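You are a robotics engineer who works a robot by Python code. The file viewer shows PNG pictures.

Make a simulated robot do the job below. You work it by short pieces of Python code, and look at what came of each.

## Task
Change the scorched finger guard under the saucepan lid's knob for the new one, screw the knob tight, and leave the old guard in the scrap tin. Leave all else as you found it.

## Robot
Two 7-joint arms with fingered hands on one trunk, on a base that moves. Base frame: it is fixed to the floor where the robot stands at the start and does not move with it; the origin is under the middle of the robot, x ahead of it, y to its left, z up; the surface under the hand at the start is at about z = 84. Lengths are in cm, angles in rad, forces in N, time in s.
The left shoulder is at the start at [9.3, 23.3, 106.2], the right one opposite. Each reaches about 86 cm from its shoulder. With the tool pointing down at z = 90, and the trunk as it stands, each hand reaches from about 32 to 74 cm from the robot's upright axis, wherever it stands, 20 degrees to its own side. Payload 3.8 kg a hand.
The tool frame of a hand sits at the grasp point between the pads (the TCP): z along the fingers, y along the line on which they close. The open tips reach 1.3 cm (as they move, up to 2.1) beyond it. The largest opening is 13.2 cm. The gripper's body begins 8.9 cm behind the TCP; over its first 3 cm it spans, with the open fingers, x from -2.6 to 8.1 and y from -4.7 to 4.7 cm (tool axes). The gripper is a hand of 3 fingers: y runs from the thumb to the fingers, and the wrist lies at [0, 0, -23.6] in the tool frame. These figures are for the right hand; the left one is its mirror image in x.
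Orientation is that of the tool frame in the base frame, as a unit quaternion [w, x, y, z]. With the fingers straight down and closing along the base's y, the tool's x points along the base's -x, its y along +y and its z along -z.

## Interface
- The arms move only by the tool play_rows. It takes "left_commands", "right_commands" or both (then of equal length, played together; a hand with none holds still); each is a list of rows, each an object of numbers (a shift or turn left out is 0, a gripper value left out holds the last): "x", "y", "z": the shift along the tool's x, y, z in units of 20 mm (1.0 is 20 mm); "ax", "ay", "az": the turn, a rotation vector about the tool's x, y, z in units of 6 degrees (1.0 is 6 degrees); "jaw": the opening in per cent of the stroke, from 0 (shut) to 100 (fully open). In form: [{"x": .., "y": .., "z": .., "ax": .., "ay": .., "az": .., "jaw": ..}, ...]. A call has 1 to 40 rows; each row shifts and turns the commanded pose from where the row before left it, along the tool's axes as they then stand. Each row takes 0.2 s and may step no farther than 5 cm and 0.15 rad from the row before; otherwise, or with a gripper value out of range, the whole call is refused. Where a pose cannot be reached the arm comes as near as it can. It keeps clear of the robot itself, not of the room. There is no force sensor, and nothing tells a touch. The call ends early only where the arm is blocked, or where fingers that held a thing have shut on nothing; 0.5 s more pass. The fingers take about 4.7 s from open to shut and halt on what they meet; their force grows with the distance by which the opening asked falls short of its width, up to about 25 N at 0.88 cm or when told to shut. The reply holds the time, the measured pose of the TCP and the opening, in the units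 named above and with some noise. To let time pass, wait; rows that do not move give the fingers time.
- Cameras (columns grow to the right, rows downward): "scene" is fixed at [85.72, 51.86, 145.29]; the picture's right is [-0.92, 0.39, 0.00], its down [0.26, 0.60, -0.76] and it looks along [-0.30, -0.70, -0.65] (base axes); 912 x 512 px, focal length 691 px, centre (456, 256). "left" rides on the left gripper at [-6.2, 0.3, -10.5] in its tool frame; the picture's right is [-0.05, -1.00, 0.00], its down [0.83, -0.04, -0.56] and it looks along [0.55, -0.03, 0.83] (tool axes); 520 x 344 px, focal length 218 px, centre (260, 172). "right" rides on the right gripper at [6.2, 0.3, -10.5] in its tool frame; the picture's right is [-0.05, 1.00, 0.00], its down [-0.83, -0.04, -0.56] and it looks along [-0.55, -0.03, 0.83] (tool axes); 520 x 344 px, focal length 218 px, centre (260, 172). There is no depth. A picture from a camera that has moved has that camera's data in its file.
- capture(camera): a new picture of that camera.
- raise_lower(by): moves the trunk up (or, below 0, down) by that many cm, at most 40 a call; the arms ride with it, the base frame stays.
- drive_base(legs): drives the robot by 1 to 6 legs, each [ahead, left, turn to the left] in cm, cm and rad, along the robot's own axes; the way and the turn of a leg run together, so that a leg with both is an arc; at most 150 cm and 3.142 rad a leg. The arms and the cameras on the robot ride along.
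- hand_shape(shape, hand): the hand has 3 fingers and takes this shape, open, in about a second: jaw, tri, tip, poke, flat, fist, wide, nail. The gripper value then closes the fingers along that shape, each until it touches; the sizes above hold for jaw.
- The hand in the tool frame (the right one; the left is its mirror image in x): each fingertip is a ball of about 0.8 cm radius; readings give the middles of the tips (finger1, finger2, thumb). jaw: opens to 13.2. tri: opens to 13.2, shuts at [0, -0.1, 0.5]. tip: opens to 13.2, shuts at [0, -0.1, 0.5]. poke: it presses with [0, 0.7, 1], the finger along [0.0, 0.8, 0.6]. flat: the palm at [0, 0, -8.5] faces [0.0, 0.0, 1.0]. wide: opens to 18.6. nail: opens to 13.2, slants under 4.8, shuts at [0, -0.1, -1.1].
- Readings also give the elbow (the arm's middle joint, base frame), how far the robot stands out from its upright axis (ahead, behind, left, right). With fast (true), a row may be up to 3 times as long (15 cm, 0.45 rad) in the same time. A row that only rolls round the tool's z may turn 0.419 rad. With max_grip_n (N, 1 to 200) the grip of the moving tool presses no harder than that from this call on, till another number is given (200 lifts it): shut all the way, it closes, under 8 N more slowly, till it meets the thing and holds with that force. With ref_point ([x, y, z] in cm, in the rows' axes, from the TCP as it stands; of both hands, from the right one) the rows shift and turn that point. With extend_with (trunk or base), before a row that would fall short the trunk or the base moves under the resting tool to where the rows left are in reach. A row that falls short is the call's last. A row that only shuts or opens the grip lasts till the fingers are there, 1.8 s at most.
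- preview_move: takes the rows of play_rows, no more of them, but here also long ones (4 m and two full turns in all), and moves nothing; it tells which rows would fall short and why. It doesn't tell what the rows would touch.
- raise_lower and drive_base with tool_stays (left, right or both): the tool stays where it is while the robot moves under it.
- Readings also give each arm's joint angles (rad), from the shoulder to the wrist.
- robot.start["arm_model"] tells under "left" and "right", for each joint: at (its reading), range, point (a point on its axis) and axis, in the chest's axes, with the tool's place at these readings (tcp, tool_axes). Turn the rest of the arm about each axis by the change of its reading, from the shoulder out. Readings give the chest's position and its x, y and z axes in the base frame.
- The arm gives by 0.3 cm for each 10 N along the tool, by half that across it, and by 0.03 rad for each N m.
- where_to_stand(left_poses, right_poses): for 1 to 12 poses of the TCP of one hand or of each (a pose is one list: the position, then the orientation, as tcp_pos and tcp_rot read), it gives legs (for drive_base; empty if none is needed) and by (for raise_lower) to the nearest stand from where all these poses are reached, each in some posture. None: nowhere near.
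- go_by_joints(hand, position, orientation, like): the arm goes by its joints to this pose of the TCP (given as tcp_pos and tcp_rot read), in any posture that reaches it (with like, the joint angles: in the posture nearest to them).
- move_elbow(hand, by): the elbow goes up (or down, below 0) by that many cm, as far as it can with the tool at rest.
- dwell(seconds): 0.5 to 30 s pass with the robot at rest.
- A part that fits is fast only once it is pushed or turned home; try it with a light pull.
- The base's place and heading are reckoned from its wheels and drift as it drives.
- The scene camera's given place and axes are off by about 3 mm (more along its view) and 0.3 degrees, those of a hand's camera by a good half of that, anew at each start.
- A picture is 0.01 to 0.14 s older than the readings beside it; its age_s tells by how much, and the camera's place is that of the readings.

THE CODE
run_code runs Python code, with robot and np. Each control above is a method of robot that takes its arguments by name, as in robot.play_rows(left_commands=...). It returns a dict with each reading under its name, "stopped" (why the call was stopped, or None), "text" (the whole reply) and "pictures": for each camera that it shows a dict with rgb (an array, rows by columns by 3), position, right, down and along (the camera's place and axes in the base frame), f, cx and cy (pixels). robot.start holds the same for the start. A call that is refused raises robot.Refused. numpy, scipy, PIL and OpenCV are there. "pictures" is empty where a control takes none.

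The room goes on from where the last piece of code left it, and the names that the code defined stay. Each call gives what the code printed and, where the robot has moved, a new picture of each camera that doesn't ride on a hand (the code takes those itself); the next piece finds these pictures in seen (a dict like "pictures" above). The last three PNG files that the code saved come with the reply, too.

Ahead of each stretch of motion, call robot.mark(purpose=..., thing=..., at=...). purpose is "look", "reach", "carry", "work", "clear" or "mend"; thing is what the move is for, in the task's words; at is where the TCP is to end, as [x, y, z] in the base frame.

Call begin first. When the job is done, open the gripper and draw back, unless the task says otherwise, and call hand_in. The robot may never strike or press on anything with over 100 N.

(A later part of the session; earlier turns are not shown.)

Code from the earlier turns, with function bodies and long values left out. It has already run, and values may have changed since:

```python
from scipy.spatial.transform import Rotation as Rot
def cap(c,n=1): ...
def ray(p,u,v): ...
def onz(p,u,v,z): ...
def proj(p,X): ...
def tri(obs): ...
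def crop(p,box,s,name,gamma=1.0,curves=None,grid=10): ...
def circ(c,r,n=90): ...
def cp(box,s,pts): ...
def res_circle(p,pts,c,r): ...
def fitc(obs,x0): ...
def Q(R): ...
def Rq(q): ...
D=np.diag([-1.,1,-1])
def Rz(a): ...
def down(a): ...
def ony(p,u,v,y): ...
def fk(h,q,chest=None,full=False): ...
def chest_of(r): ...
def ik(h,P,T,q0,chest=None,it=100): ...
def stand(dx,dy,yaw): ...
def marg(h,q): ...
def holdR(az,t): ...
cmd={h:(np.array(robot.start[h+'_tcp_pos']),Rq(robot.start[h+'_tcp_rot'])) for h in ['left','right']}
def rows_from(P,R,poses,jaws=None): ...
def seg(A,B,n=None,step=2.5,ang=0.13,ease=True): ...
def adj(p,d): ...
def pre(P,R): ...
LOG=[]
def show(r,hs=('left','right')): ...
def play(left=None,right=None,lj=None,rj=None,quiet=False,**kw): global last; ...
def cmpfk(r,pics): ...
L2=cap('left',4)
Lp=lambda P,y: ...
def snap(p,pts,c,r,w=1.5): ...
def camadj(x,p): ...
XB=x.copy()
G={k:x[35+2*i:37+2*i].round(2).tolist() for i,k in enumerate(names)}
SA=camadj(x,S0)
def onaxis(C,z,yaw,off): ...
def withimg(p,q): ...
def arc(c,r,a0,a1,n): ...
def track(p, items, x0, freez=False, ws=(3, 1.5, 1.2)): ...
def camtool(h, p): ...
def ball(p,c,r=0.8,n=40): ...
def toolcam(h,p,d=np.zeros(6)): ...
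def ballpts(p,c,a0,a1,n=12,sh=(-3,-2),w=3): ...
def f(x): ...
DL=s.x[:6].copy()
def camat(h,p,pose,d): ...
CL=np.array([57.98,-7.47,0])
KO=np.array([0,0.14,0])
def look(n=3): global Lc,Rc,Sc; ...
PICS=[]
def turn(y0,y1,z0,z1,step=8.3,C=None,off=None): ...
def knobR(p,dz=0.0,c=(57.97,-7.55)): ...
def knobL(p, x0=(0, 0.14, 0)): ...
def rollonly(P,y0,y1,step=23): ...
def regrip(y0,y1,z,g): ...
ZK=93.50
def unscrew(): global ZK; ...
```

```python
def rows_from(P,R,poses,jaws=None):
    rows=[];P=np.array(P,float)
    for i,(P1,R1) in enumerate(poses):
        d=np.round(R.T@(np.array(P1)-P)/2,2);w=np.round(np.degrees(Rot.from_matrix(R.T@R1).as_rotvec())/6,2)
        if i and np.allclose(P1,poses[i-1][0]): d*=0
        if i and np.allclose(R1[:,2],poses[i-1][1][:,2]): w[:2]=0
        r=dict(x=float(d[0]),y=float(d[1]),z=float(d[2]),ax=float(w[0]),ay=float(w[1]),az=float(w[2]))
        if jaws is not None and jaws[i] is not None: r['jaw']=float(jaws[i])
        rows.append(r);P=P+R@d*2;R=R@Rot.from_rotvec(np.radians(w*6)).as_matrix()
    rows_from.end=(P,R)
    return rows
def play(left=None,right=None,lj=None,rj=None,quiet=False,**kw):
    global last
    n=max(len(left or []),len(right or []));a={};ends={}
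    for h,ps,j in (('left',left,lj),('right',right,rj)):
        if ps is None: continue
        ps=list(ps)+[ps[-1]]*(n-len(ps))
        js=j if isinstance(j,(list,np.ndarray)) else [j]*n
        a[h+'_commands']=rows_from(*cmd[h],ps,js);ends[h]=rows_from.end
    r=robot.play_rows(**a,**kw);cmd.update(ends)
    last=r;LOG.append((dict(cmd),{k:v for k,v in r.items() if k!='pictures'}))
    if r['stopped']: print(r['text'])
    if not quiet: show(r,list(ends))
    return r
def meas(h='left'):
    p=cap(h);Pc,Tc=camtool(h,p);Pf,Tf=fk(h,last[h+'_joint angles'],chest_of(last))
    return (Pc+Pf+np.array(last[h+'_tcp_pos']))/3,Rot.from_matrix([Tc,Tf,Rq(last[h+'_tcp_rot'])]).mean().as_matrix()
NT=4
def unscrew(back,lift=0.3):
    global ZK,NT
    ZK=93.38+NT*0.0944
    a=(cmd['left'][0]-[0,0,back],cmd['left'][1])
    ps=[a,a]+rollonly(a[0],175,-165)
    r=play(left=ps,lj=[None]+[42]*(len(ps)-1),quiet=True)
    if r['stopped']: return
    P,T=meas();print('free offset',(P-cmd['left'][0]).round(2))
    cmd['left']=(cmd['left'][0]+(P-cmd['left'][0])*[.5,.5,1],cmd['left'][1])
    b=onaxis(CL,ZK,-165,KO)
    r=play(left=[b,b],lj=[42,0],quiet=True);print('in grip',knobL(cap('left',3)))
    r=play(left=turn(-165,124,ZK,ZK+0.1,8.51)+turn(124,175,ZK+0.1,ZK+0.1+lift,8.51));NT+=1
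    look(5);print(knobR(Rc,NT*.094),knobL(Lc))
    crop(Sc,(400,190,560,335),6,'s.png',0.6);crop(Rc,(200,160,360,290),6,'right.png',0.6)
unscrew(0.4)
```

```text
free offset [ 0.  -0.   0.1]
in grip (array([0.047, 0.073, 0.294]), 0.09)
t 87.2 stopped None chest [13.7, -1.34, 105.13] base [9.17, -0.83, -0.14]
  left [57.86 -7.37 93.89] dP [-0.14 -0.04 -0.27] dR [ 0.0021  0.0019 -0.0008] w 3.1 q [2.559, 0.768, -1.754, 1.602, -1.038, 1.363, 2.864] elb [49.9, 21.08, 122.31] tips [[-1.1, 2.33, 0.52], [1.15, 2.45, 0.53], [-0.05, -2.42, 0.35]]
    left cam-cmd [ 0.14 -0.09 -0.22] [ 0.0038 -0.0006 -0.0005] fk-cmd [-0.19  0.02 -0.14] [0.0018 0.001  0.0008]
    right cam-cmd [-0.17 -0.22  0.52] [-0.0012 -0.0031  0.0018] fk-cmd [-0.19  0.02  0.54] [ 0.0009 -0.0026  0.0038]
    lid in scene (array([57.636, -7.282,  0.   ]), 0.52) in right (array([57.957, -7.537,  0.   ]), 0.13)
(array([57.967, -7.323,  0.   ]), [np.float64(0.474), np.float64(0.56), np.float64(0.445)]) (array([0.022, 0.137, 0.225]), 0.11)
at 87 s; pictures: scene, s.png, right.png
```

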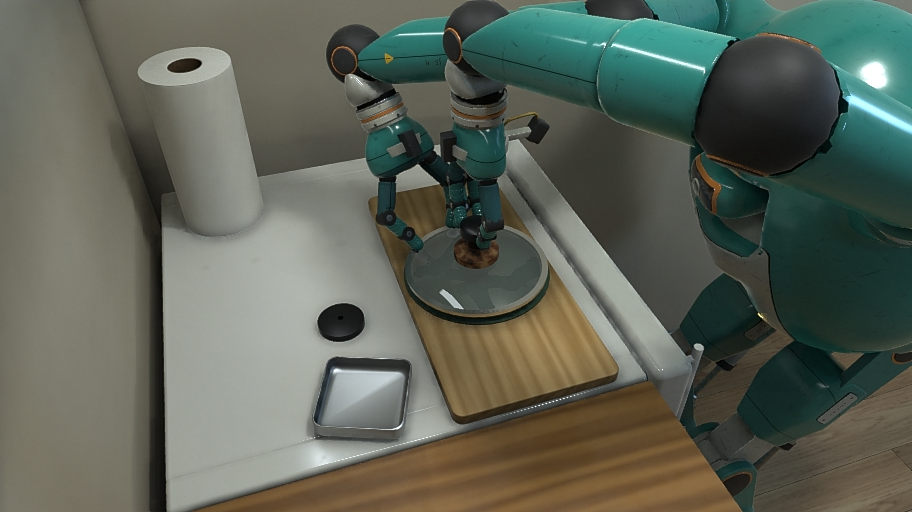

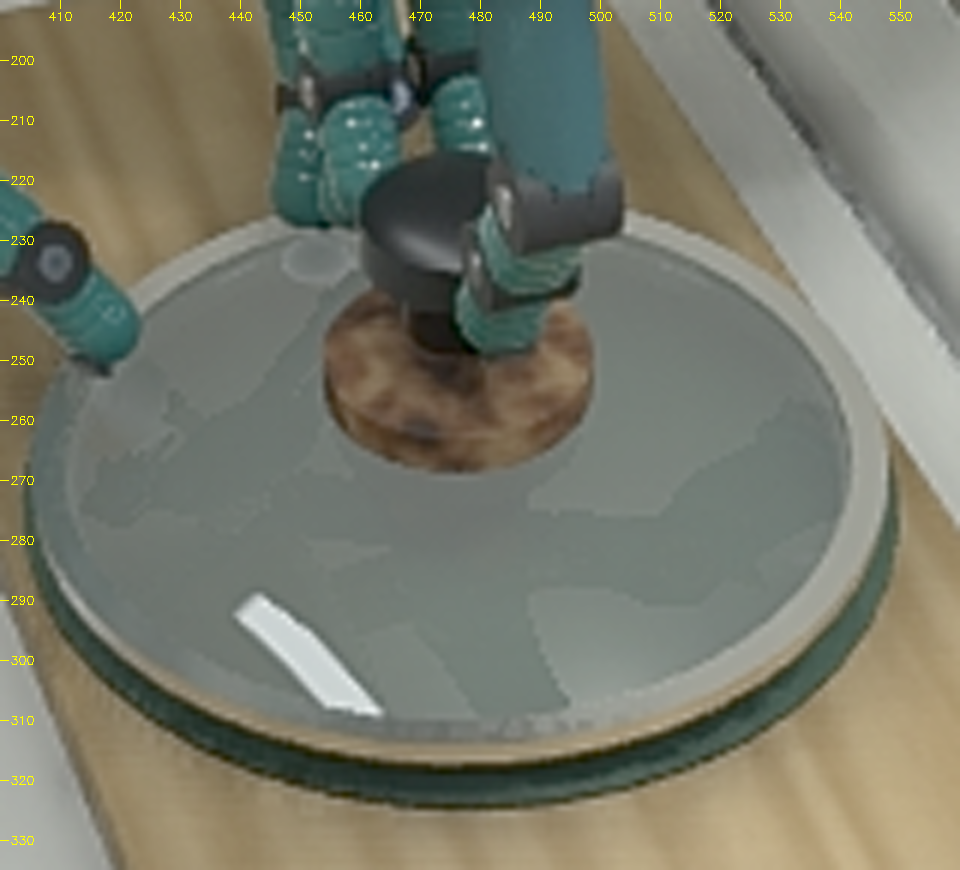

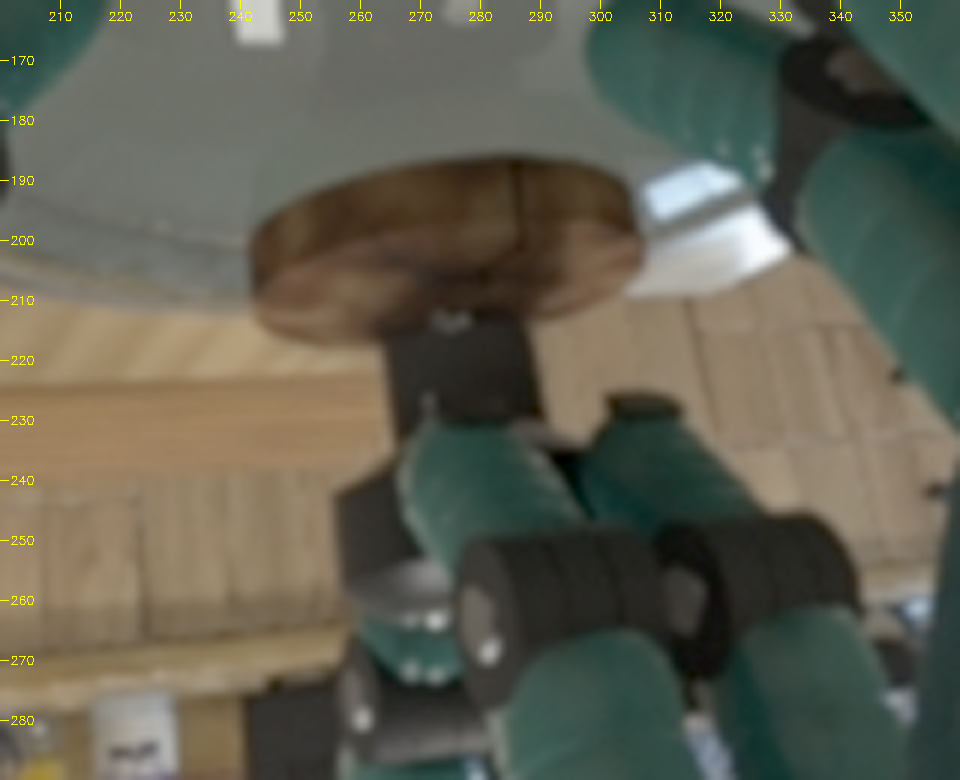

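```python
def tilt(): 
    a=track(withimg(SA,Sc),[(*G['rim'],40,130,20)],[57.62,-7.3,0],ws=(2,1.2))[0];return round(-7.22-a[1],3)
print('tilt',tilt())
for k in range(2):
    unscrew(0.3);print('NT',NT,'tilt',tilt())
    if last['stopped'] or tilt()<0.12: break
```

```text
tilt 0.265
free offset [-0.03  0.03 -0.03]
in grip (array([0.039, 0.097, 0.277]), 0.14)
t 102.2 stopped None chest [13.9, -1.4, 105.11] base [9.17, -0.83, -0.14]
  left [58.06 -7.47 94.27] dP [ 0.06 -0.14  0.03] dR [ 0.0038 -0.0042 -0.0008] w 3.17 q [2.562, 0.768, -1.749, 1.595, -1.04, 1.374, 2.861] elb [50.01, 21.0, 122.25] tips [[-1.21, 2.33, 0.5], [1.22, 2.41, 0.56], [0.06, -2.49, 0.44]]
    left cam-cmd [ 0.05 -0.12 -0.05] [ 0.0055 -0.0029 -0.0021] fk-cmd [ 0.16 -0.01  0.1 ] [ 0.0048 -0.0033  0.0001]
    right cam-cmd [-0.18 -0.22  0.51] [-0.0004 -0.0054  0.0023] fk-cmd [ 0.02 -0.02  0.57] [ 0.0016 -0.0045  0.0051]
    lid in scene (array([57.644, -7.214,  0.   ]), 0.18) in right (array([57.965, -7.524,  0.   ]), 0.09)
(array([58.043, -7.494,  0.   ]), [np.float64(0.764), np.float64(0.37), np.float64(0.464)]) (array([0.01 , 0.103, 0.236]), 0.07)
NT 6 tilt -0.025
at 102 s; pictures: scene, s.png, right.png
```

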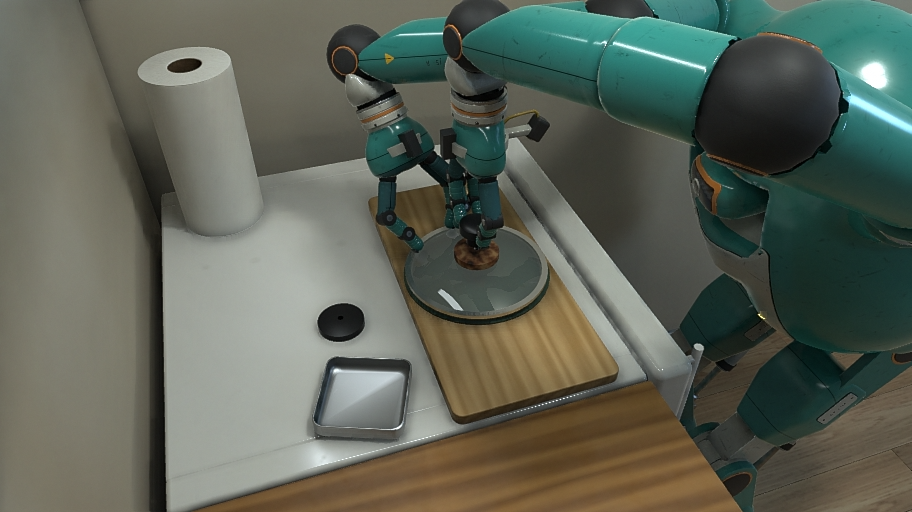

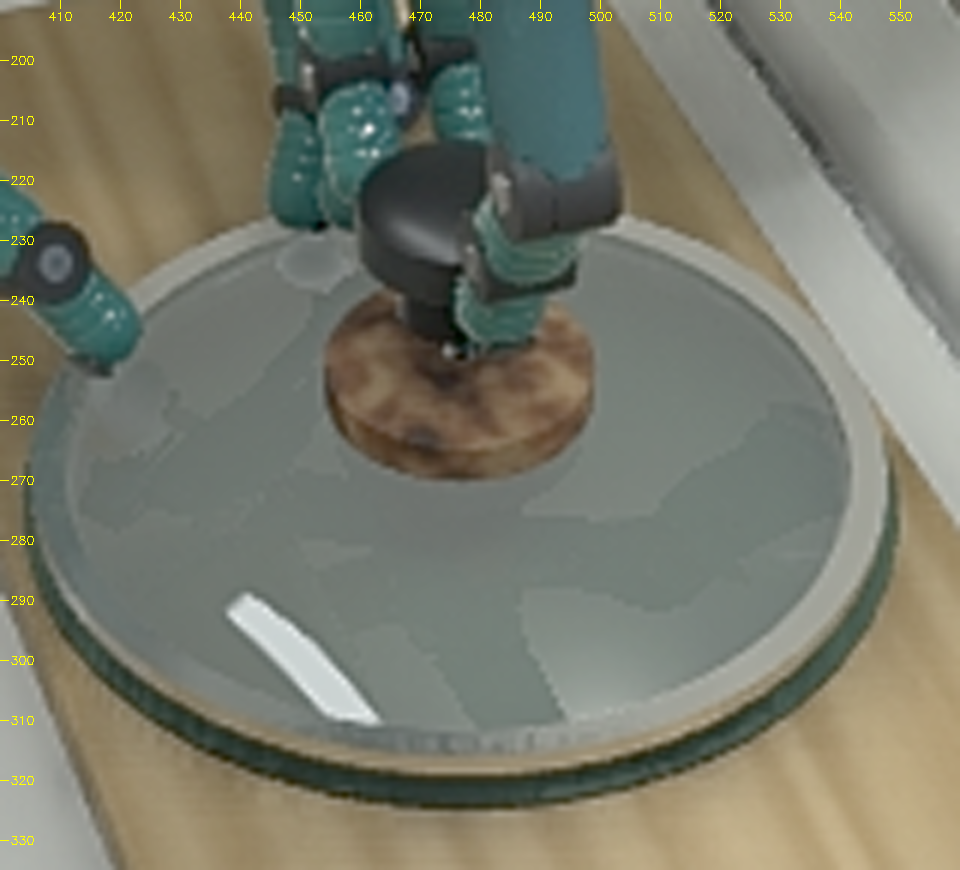

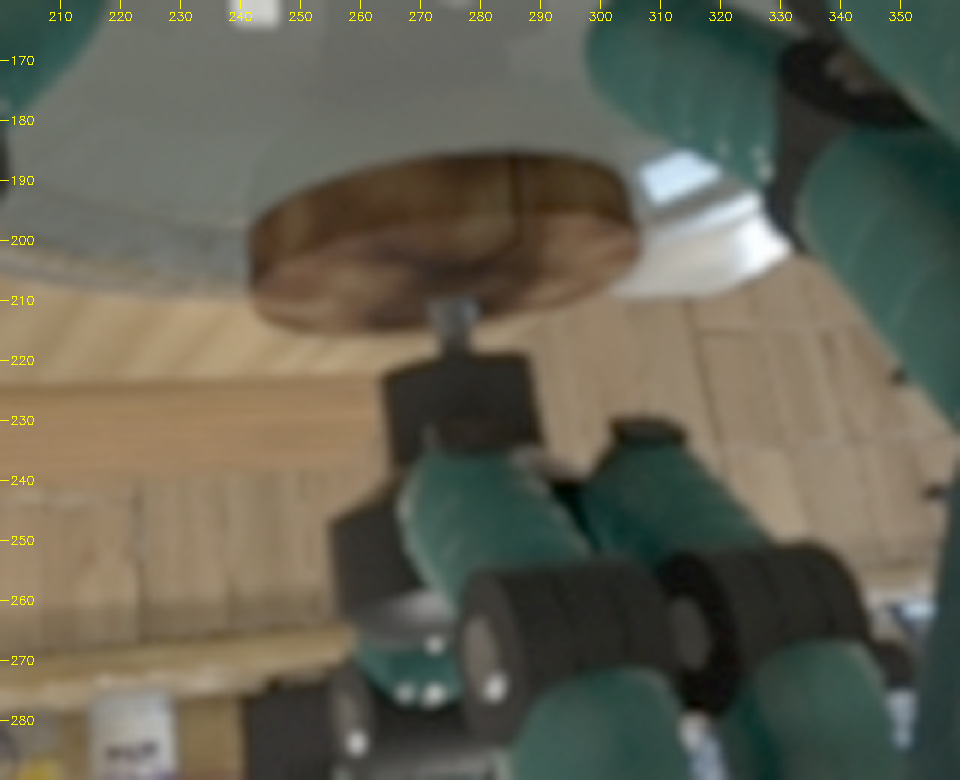

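```python
REFK=PICS[-1]
from scipy.interpolate import PchipInterpolator
def spline(way,step=2.2,ang=7.5,nmin=4):
    # way: rows of x,y,z,yaw ; smooth path with eased ends
    W=np.array(way,float);d=np.maximum(np.linalg.norm(np.diff(W[:,:3],axis=0),axis=1)/step,np.abs(np.diff(W[:,3]))/ang)
    s=np.r_[0,np.cumsum(d)];X=PchipInterpolator(s,W)(np.linspace(0,s[-1],600))
    d=np.maximum(np.linalg.norm(np.diff(X[:,:3],axis=0),axis=1)/step,np.abs(np.diff(X[:,3]))/ang);s=np.r_[0,np.cumsum(d)]
    n=max(nmin,int(np.ceil(s[-1]+2)));v=np.ones(n);v[[0,-1]]=.3;v[[1,-2]]=.7;t=np.cumsum(v)/v.sum()*s[-1]
    Y=np.stack([np.interp(t,s,X[:,k]) for k in range(4)],1)
    return [(y[:3],down(y[3])) for y in Y]
def here(yaw,dz=0): return list(cmd['left'][0]+[0,0,dz])+[yaw]
KB=np.array([59.5,7.0,0])
e=onaxis(KB,89.12,110,KO)
ps=spline([here(175),here(175,1.5),[58.7,0,95.5,138],list(e[0][:2])+[91.5,110],list(e[0][:2])+[89.6,110]])+seg((e[0]+[0,0,.48],e[1]),e,2)
robot.mark(purpose='carry',thing="saucepan lid's knob",at=[float(v) for v in e[0]])
r=play(left=ps);look(5);print(knobL(Lc,(0,.1,.23)))
crop(Sc,(430,225,590,375),7,'s.png',0.6);crop(Rc,(200,160,360,290),7,'right.png',0.6);crop(Lc,(100,60,420,300),4,'left.png',0.7)
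```

```text
t 105.7 stopped None chest [13.89, -1.43, 105.16] base [9.17, -0.83, -0.14]
  left [59.54  6.97 89.14] dP [-0.09 -0.09  0.02] dR [ 0.0005 -0.0028  0.0016] w 3.17 q [2.356, 1.178, -1.688, 1.899, -1.25, 1.375, 1.644] elb [48.55, 34.48, 117.67] tips [[-1.21, 2.33, 0.5], [1.22, 2.41, 0.56], [0.06, -2.49, 0.44]]
    left cam-cmd [ 0.09 -0.08  0.07] [ 0.0011 -0.0038  0.0017] fk-cmd [ 0.15 -0.09  0.13] [ 0.0003 -0.0036  0.0015]
    right cam-cmd [-0.21 -0.23  0.51] [-0.0004 -0.0048  0.0025] fk-cmd [ 0.03 -0.11  0.55] [ 0.0002 -0.0049  0.0042]
    lid in scene (array([57.629, -7.183,  0.   ]), 0.34) in right (array([57.997, -7.515,  0.   ]), 0.11)
(array([0.019, 0.095, 0.26 ]), 0.11)
at 106 s; pictures: scene, s.png, right.png, left.png
```

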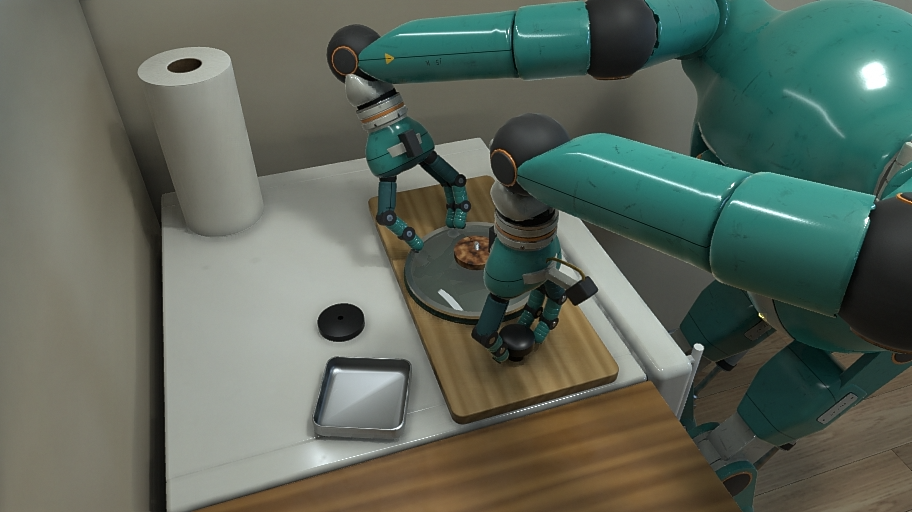

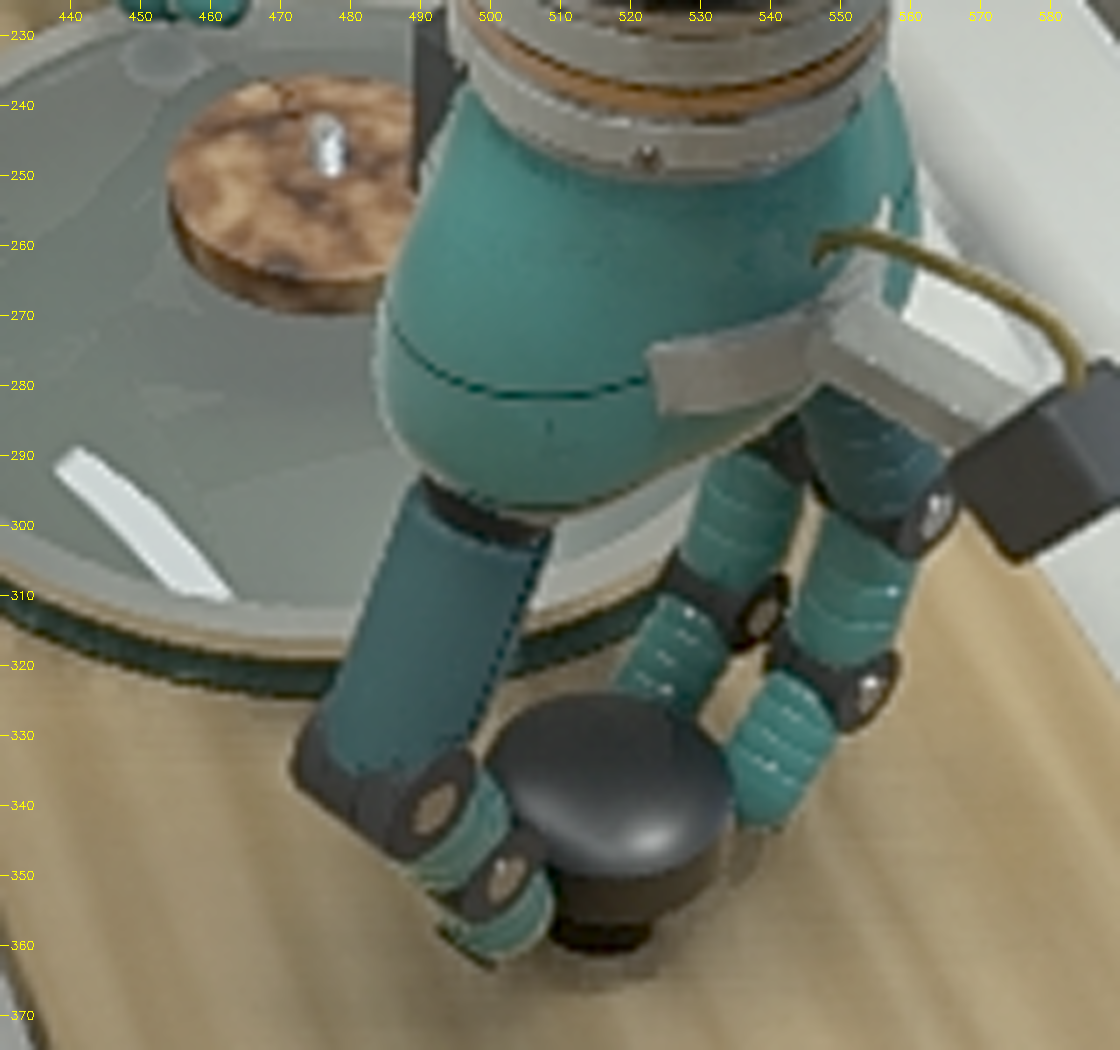

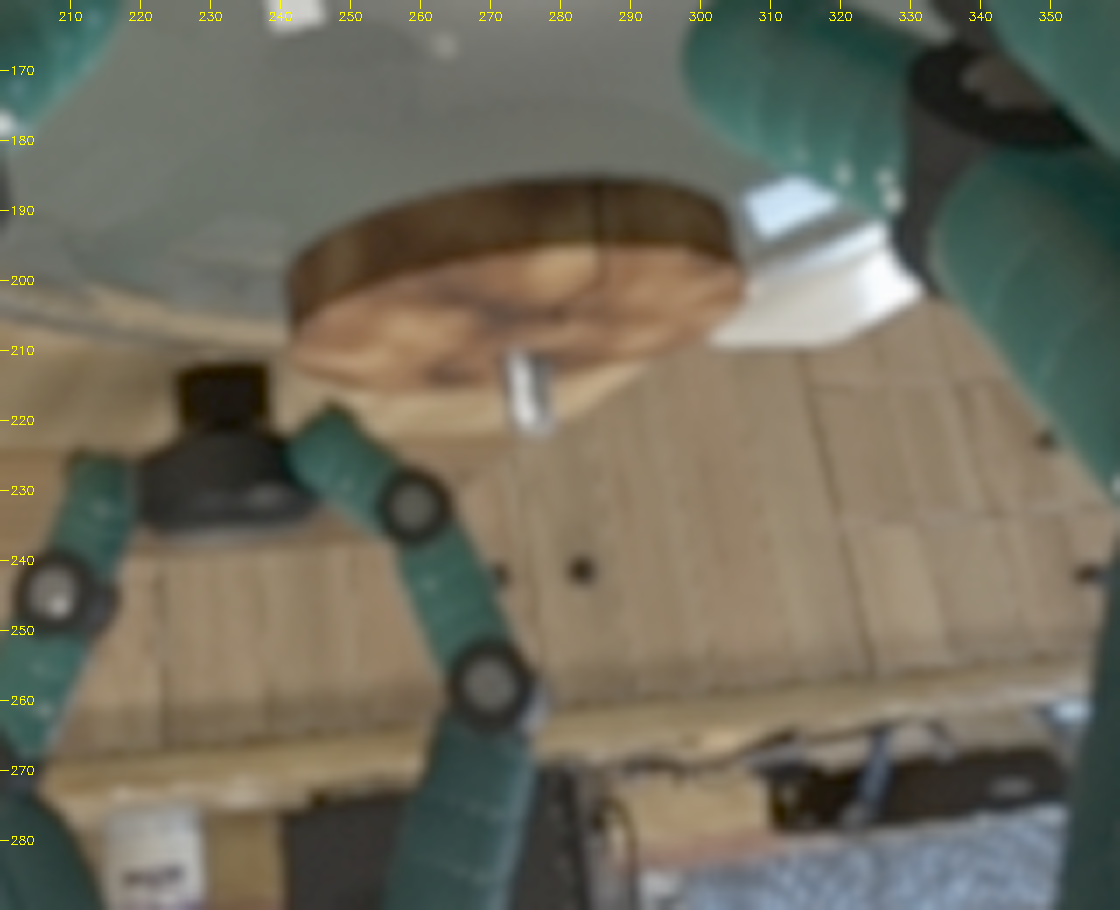

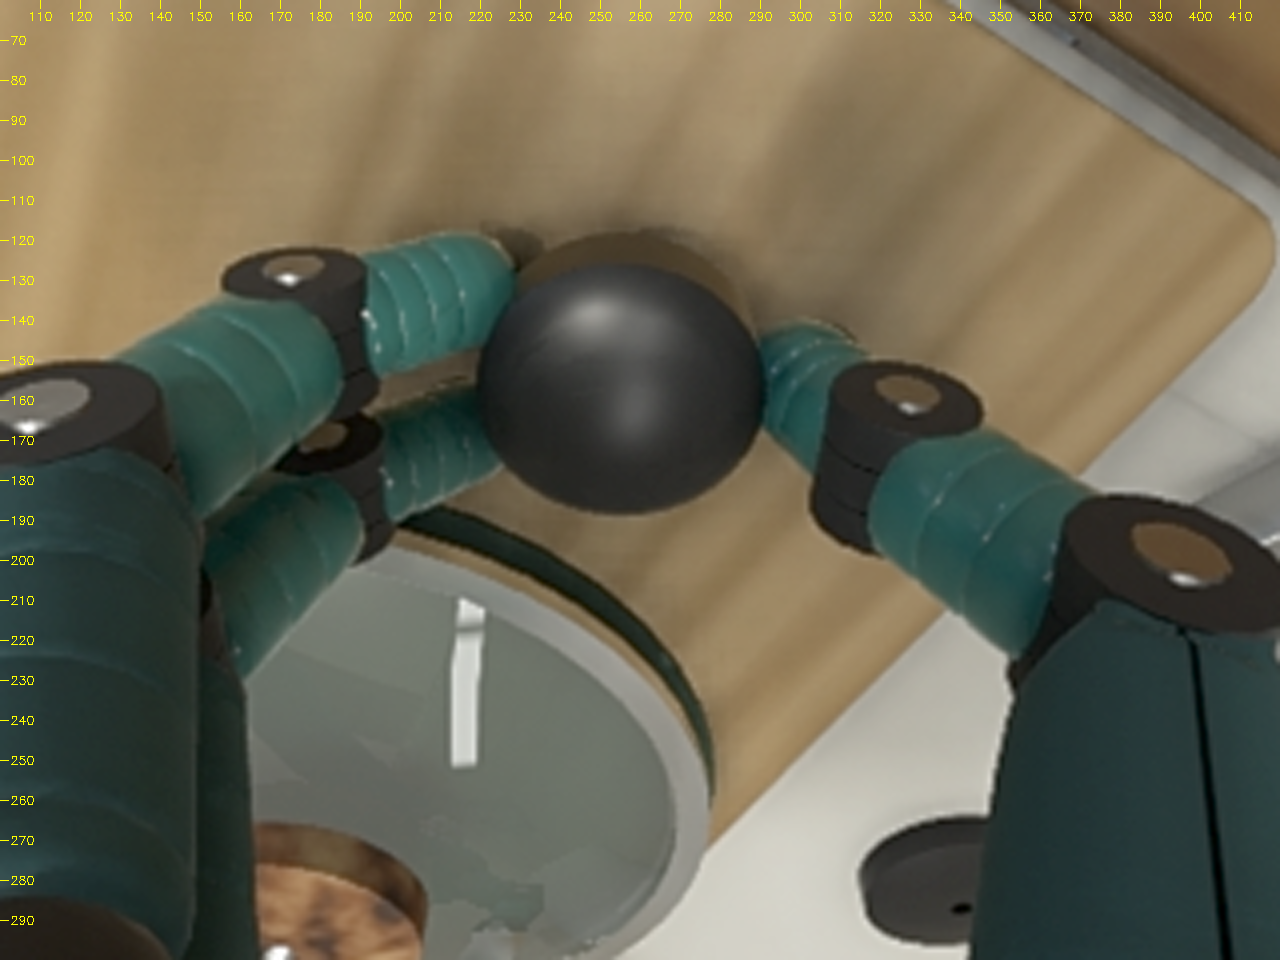

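```python
KPOSE=(cmd['left'][0].copy(),cmd['left'][1].copy());KMEAS=meas();REFS=PICS[-1]
q=camat('left',Lc,KMEAS,DL);print('mat from left',track(q,[(*G['mat'],30,85,14),(*G['rim'],20,85,14)],[57.98,-7.47,0],True))
robot.mark(purpose='clear',thing="saucepan lid's knob",at=[float(v) for v in cmd['left'][0]])
r=play(left=[cmd['left']],lj=[42],quiet=True)
GO=np.array([0,0.1,0])
e=onaxis(CL,90.8,110,GO)
ps=spline([here(110),here(110,3),[58.9,0,94.6,110],list(e[0][:2])+[93.3,110],list(e[0])+[110]],step=1.9)
robot.mark(purpose='reach',thing='scorched finger guard',at=[float(v) for v in e[0]])
r=play(left=ps,lj=52);look(5)
crop(Sc,(430,215,590,375),6,'s.png',0.6);crop(Rc,(200,160,360,290),7,'right.png',0.6);crop(Lc,(100,40,420,280),4,'left.png',0.7)
```

```text
mat from left (array([58.148, -7.71 , -0.334]), 0.28)
t 110.3 stopped None chest [13.9, -1.42, 105.17] base [9.17, -0.83, -0.14]
  left [58.07 -7.38 90.79] dP [-0.01  0.05 -0.01] dR [-0.0011 -0.0016  0.0016] w 6.83 q [2.414, 0.77, -1.632, 1.632, -1.178, 1.398, 1.798] elb [51.62, 21.3, 118.22] tips [[-1.26, 4.26, 0.46], [1.18, 4.13, 0.41], [-0.04, -4.34, 0.41]]
    left cam-cmd [ 0.1  -0.05  0.07] [ 0.0004 -0.0018  0.0016] fk-cmd [0.03 0.03 0.12] [ 0.0011 -0.0006  0.0007]
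    right cam-cmd [-0.08 -0.15  0.51] [ 0.0031 -0.0055  0.0023] fk-cmd [ 0.03 -0.07  0.59] [ 0.0028 -0.0062  0.0009]
    lid in scene (array([57.644, -7.201,  0.   ]), 0.21) in right (array([57.982, -7.528,  0.   ]), 0.1)
at 110 s; pictures: scene, s.png, right.png, left.png
```

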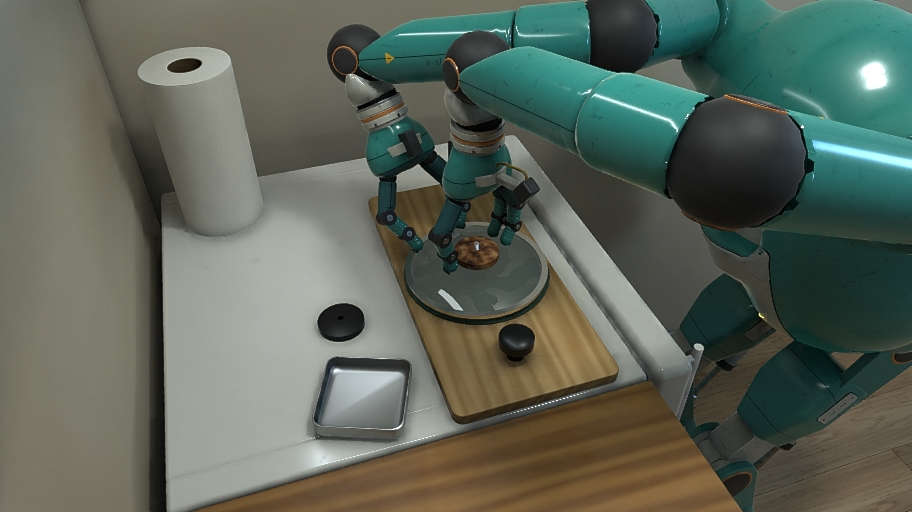

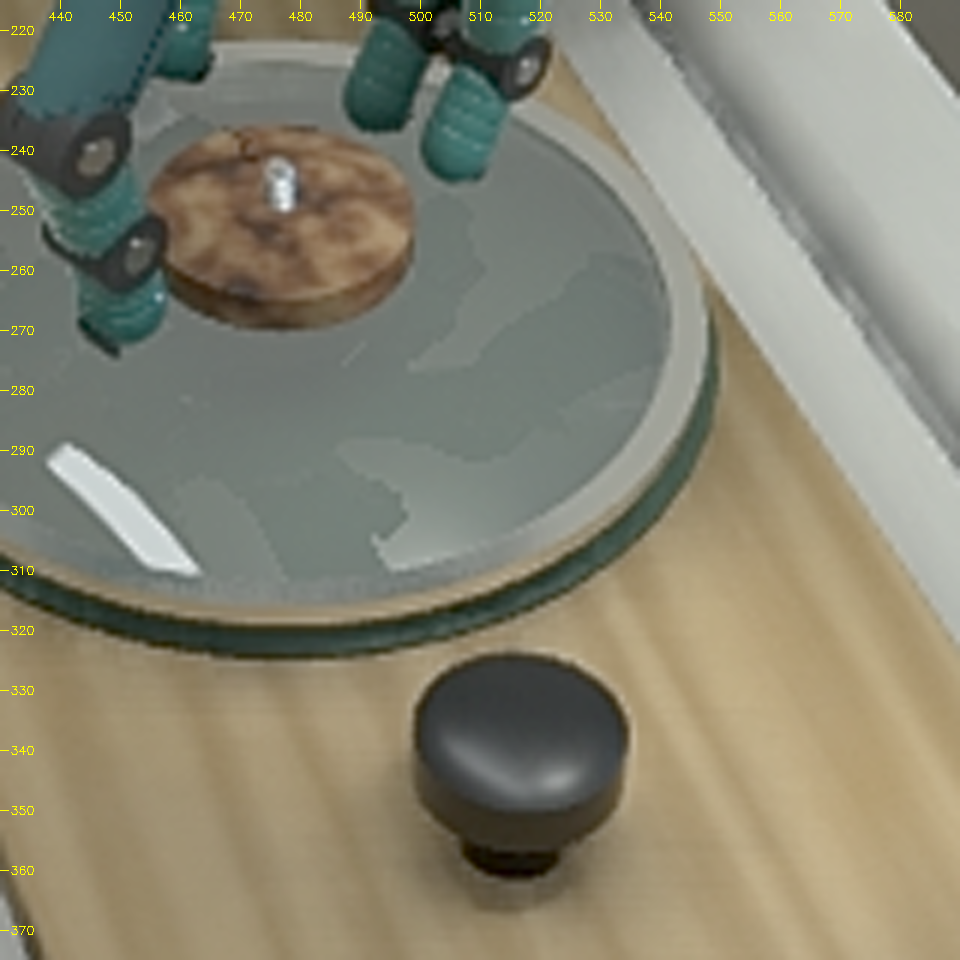

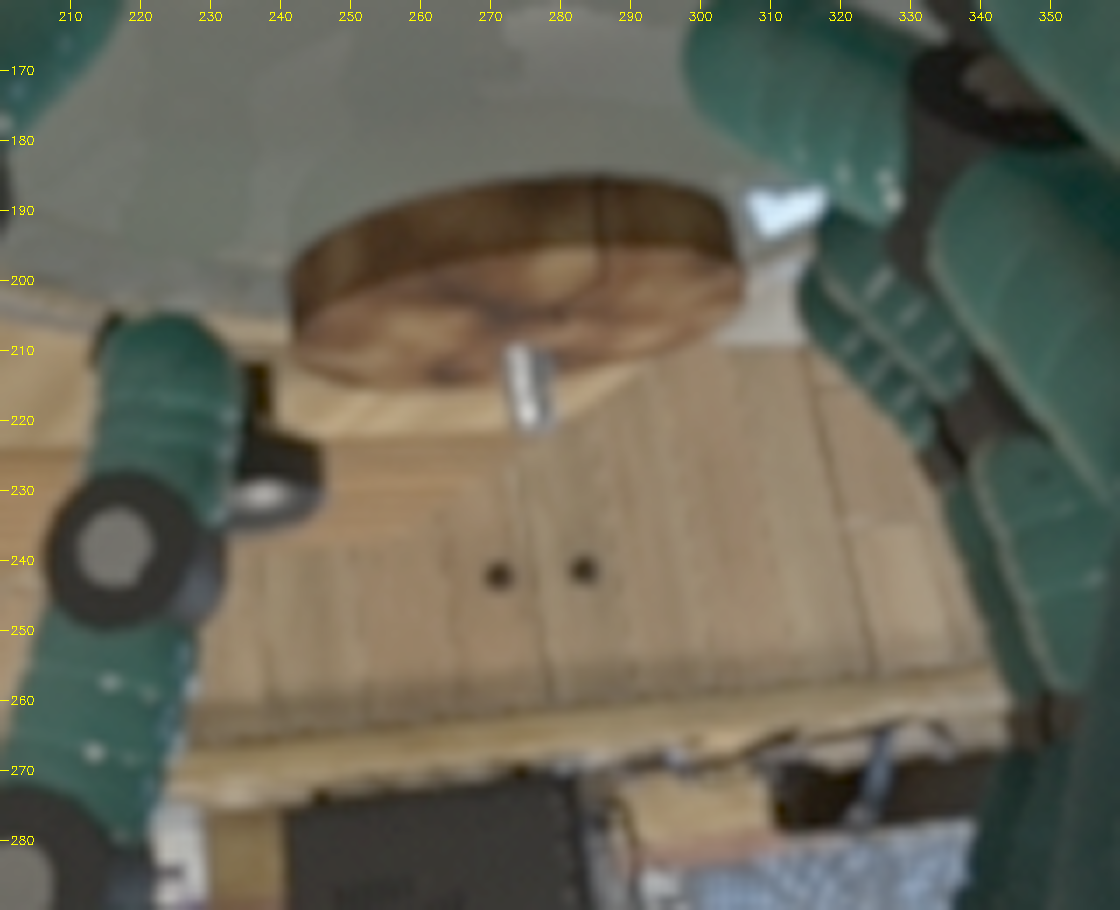

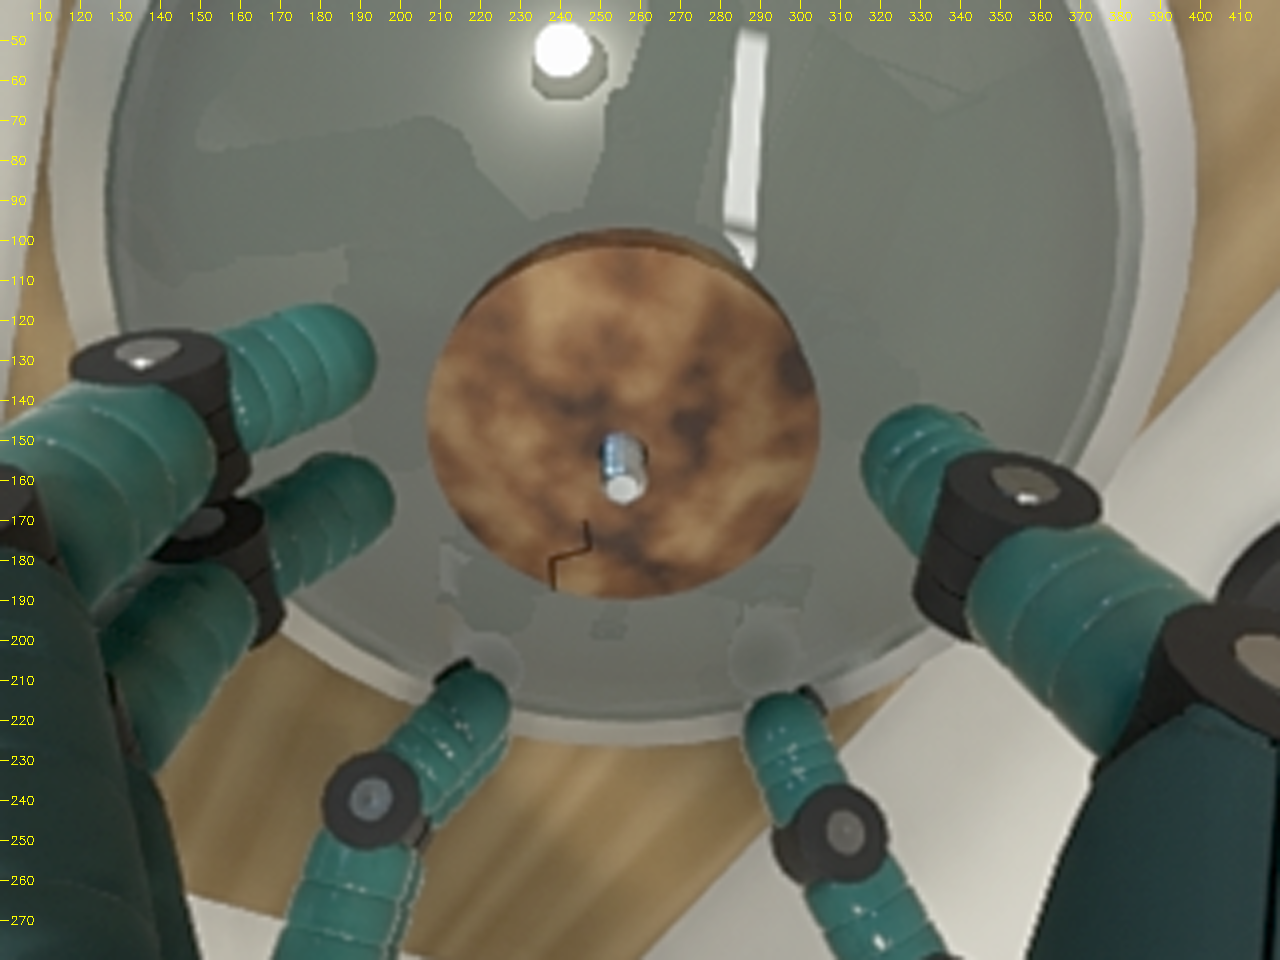

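```python
REFG0=PICS[-1]
def guardL(p,x0=(0,0.1,-0.45),r_=2.78):
    q=camat('left',p,(np.zeros(3),D),DL)
    return track(q,[(0,r_,130,250,20),(-0.87,r_,-40,40,14),(0,r_,-70,-55,3)],x0,True,ws=(3,1.5,1.2))
def lidL(p,z,its_=None):
    q=camat('left',p,(np.zeros(3),D),DL)
    return track(q,its_ or [(0,8.96,-88,-55,14),(0,8.96,55,78,10),(0,8.96,165,195,12)],(0,0.1,87.9-z),True,ws=(3,1.5,1.2))
print(guardL(Lc),lidL(Lc,90.85))
e=onaxis(CL,90.62,110,GO)
r=play(left=[e,e],lj=[46,0],max_grip_n=10);look(5);REFG=PICS[-1];GMEAS=meas();print(GMEAS[0],guardL(Lc,(0,.1,-.25)),lidL(Lc,90.65))
crop(Sc,(430,205,540,295),9,'s.png',0.6);crop(Rc,(200,160,360,290),7,'right.png',0.6);crop(Lc,(170,80,340,210),7,'left.png',0.7)
```

```text
(array([-0.186,  0.035, -0.743]), 0.27) (array([ 0.072,  0.13 , -2.878]), 0.16)
t 112.2 stopped None chest [13.9, -1.43, 105.17] base [9.17, -0.83, -0.14]
  left [58.18 -7.52 90.77] dP [ 0.1  -0.09  0.15] dR [-0.0005  0.0028  0.0004] w 4.79 q [2.41, 0.77, -1.632, 1.627, -1.178, 1.396, 1.794] elb [51.66, 21.46, 118.47] tips [[-1.23, 3.42, 0.51], [1.15, 3.19, 0.47], [-0.05, -3.24, 0.37]]
    left cam-cmd [ 0.19 -0.11  0.18] [-0.003   0.0014  0.0014] fk-cmd [0.17 0.01 0.18] [-0.0017  0.0019  0.0022]
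    right cam-cmd [-0.04 -0.14  0.51] [ 0.0023 -0.0051  0.0031] fk-cmd [ 0.06 -0.04  0.53] [ 0.0025 -0.0057  0.0041]
    lid in scene (array([57.642, -7.208,  0.   ]), 0.2) in right (array([57.923, -7.531,  0.   ]), 0.1)
[58.23436603 -7.49185772 90.79402764] (array([-0.084,  0.193, -0.582]), 0.17) (array([ 0.148,  0.177, -2.815]), 0.18)
at 112 s; pictures: scene, s.png, right.png, left.png
```

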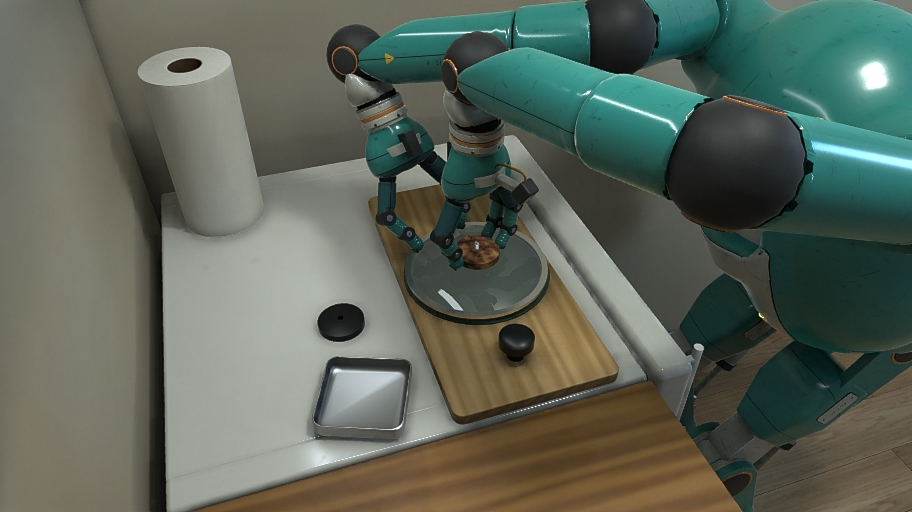

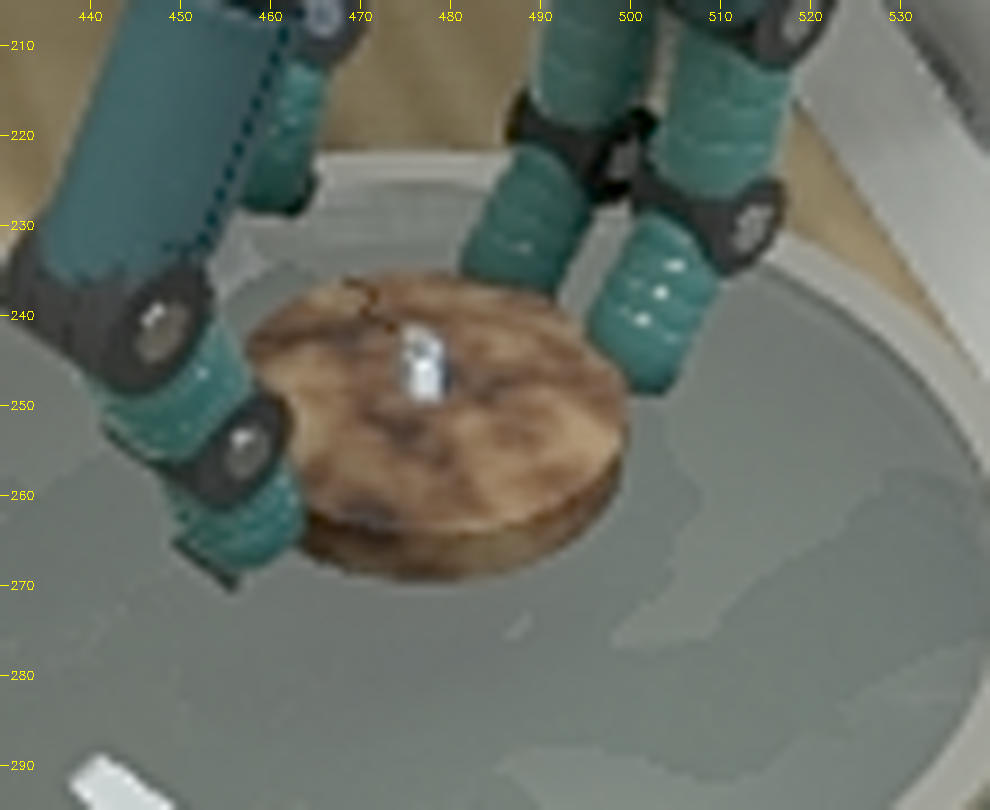

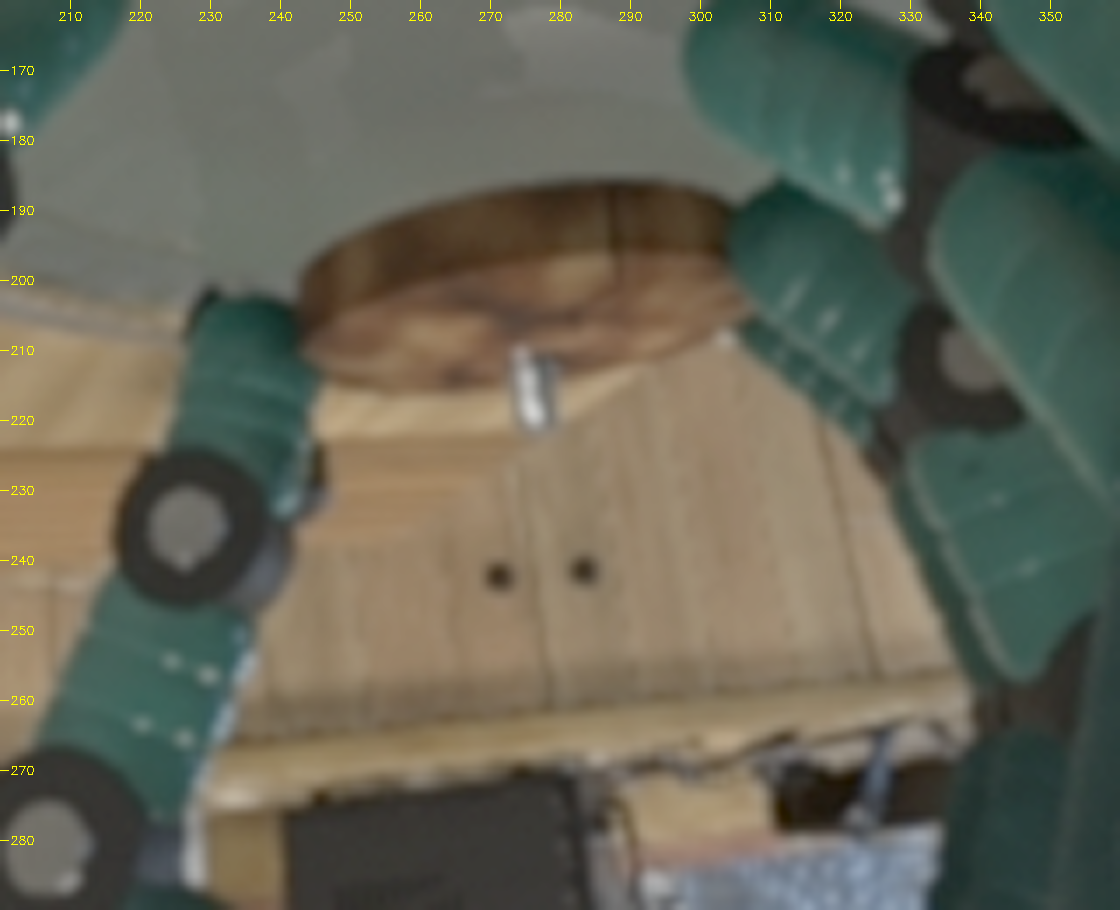

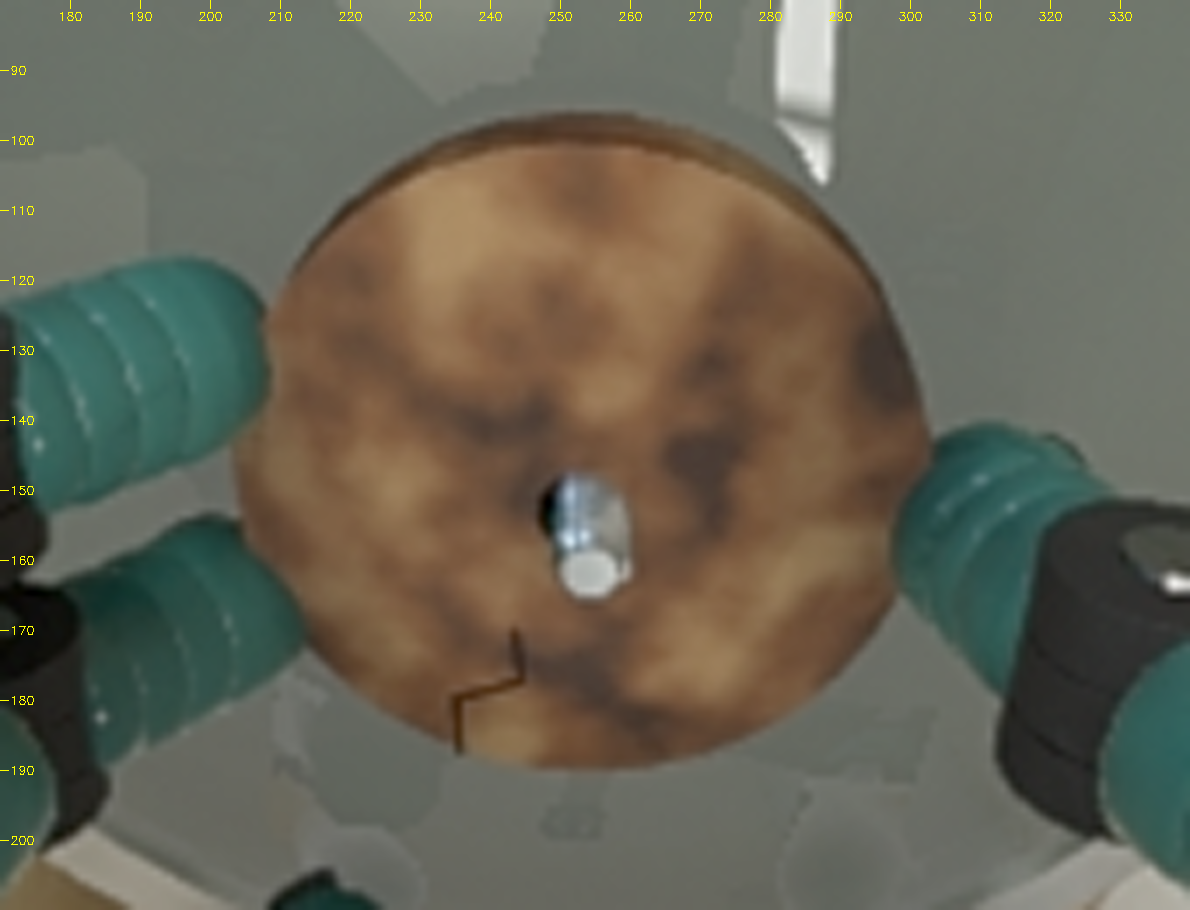

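```python
OFF=np.array([0.38,-0.26,0.08])
L2A=camadj(XB,L2)
b4=(300,290)
edges={'far':cp(b4,7,[(290,470),(500,477),(700,485)]),'near':cp(b4,7,[(180,955),(400,964),(620,974)]),'l':cp(b4,7,[(178,545),(135,705),(98,860)]),'r':cp(b4,7,[(772,560),(750,740),(728,900)])}
for z in (87.0,87.3):
    E={k:np.array([onz(SA,u,v,z) for u,v in p]) for k,p in edges.items()}
    d=E['near'][0]-E['near'][2]+E['far'][0]-E['far'][2];d/=np.linalg.norm(d);n=np.array([-d[1],d[0],0])
    a=[(E['l']@d).mean(),(E['r']@d).mean()];b=[(E['near']@n).mean(),(E['far']@n).mean()]
    TC=d*np.mean(a)+n*np.mean(b)+[0,0,z];print(z,TC.round(2),a[0]-a[1],b[0]-b[1],np.degrees(np.arctan2(d[1],d[0])))
TIN=TC+OFF
p0=cmd['left'][0]+[0.12,-0.04,0]
ps=[(p0+[0,0,z],down(110)) for z in (0.3,0.8,1.5,2.3,3.1)]
robot.mark(purpose='carry',thing='scorched finger guard',at=[float(TIN[0]),float(TIN[1]),86.8])
r=play(left=ps);look(3);print(guardL(Lc,(0,.1,-.5)));REFG2=PICS[-1];GMEAS2=meas()
crop(Sc,(430,185,540,275),8,'s.png',0.6);crop(Rc,(200,160,360,290),7,'right.png',0.6);crop(Lc,(100,40,420,280),4,'left.png',0.7)
```

```text
87.0 [76.45  5.51 87.  ] 9.299934185507183 9.166270856443823 -26.048679185964236
87.3 [76.49  5.75 87.3 ] 9.252000993684646 9.119026584549538 -26.048679185964218
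t 114.4 stopped None chest [13.89, -1.43, 105.17] base [9.17, -0.83, -0.14]
  left [58.08 -7.57 93.67] dP [-0.12 -0.1  -0.05] dR [0.     0.     0.0004] w 4.79 q [2.449, 0.777, -1.604, 1.6, -1.143, 1.452, 1.778] elb [51.22, 21.77, 119.97] tips [[-1.24, 3.36, 0.46], [1.15, 3.19, 0.47], [-0.05, -3.24, 0.37]]
    left cam-cmd [ 0.05 -0.05 -0.13] [ 0.0026 -0.0034  0.0018] fk-cmd [0.01 0.03 0.06] [ 0.     -0.0015  0.0009]
    right cam-cmd [-0.11 -0.16  0.51] [ 0.0035 -0.0054  0.0023] fk-cmd [ 0.02 -0.08  0.6 ] [ 0.003  -0.0068  0.0017]
    lid in scene (array([57.648, -7.193,  0.   ]), 0.22) in right (array([57.978, -7.521,  0.   ]), 0.1)
(array([-0.051,  0.179, -0.511]), 0.15)
at 114 s; pictures: scene, s.png, right.png, left.png
```

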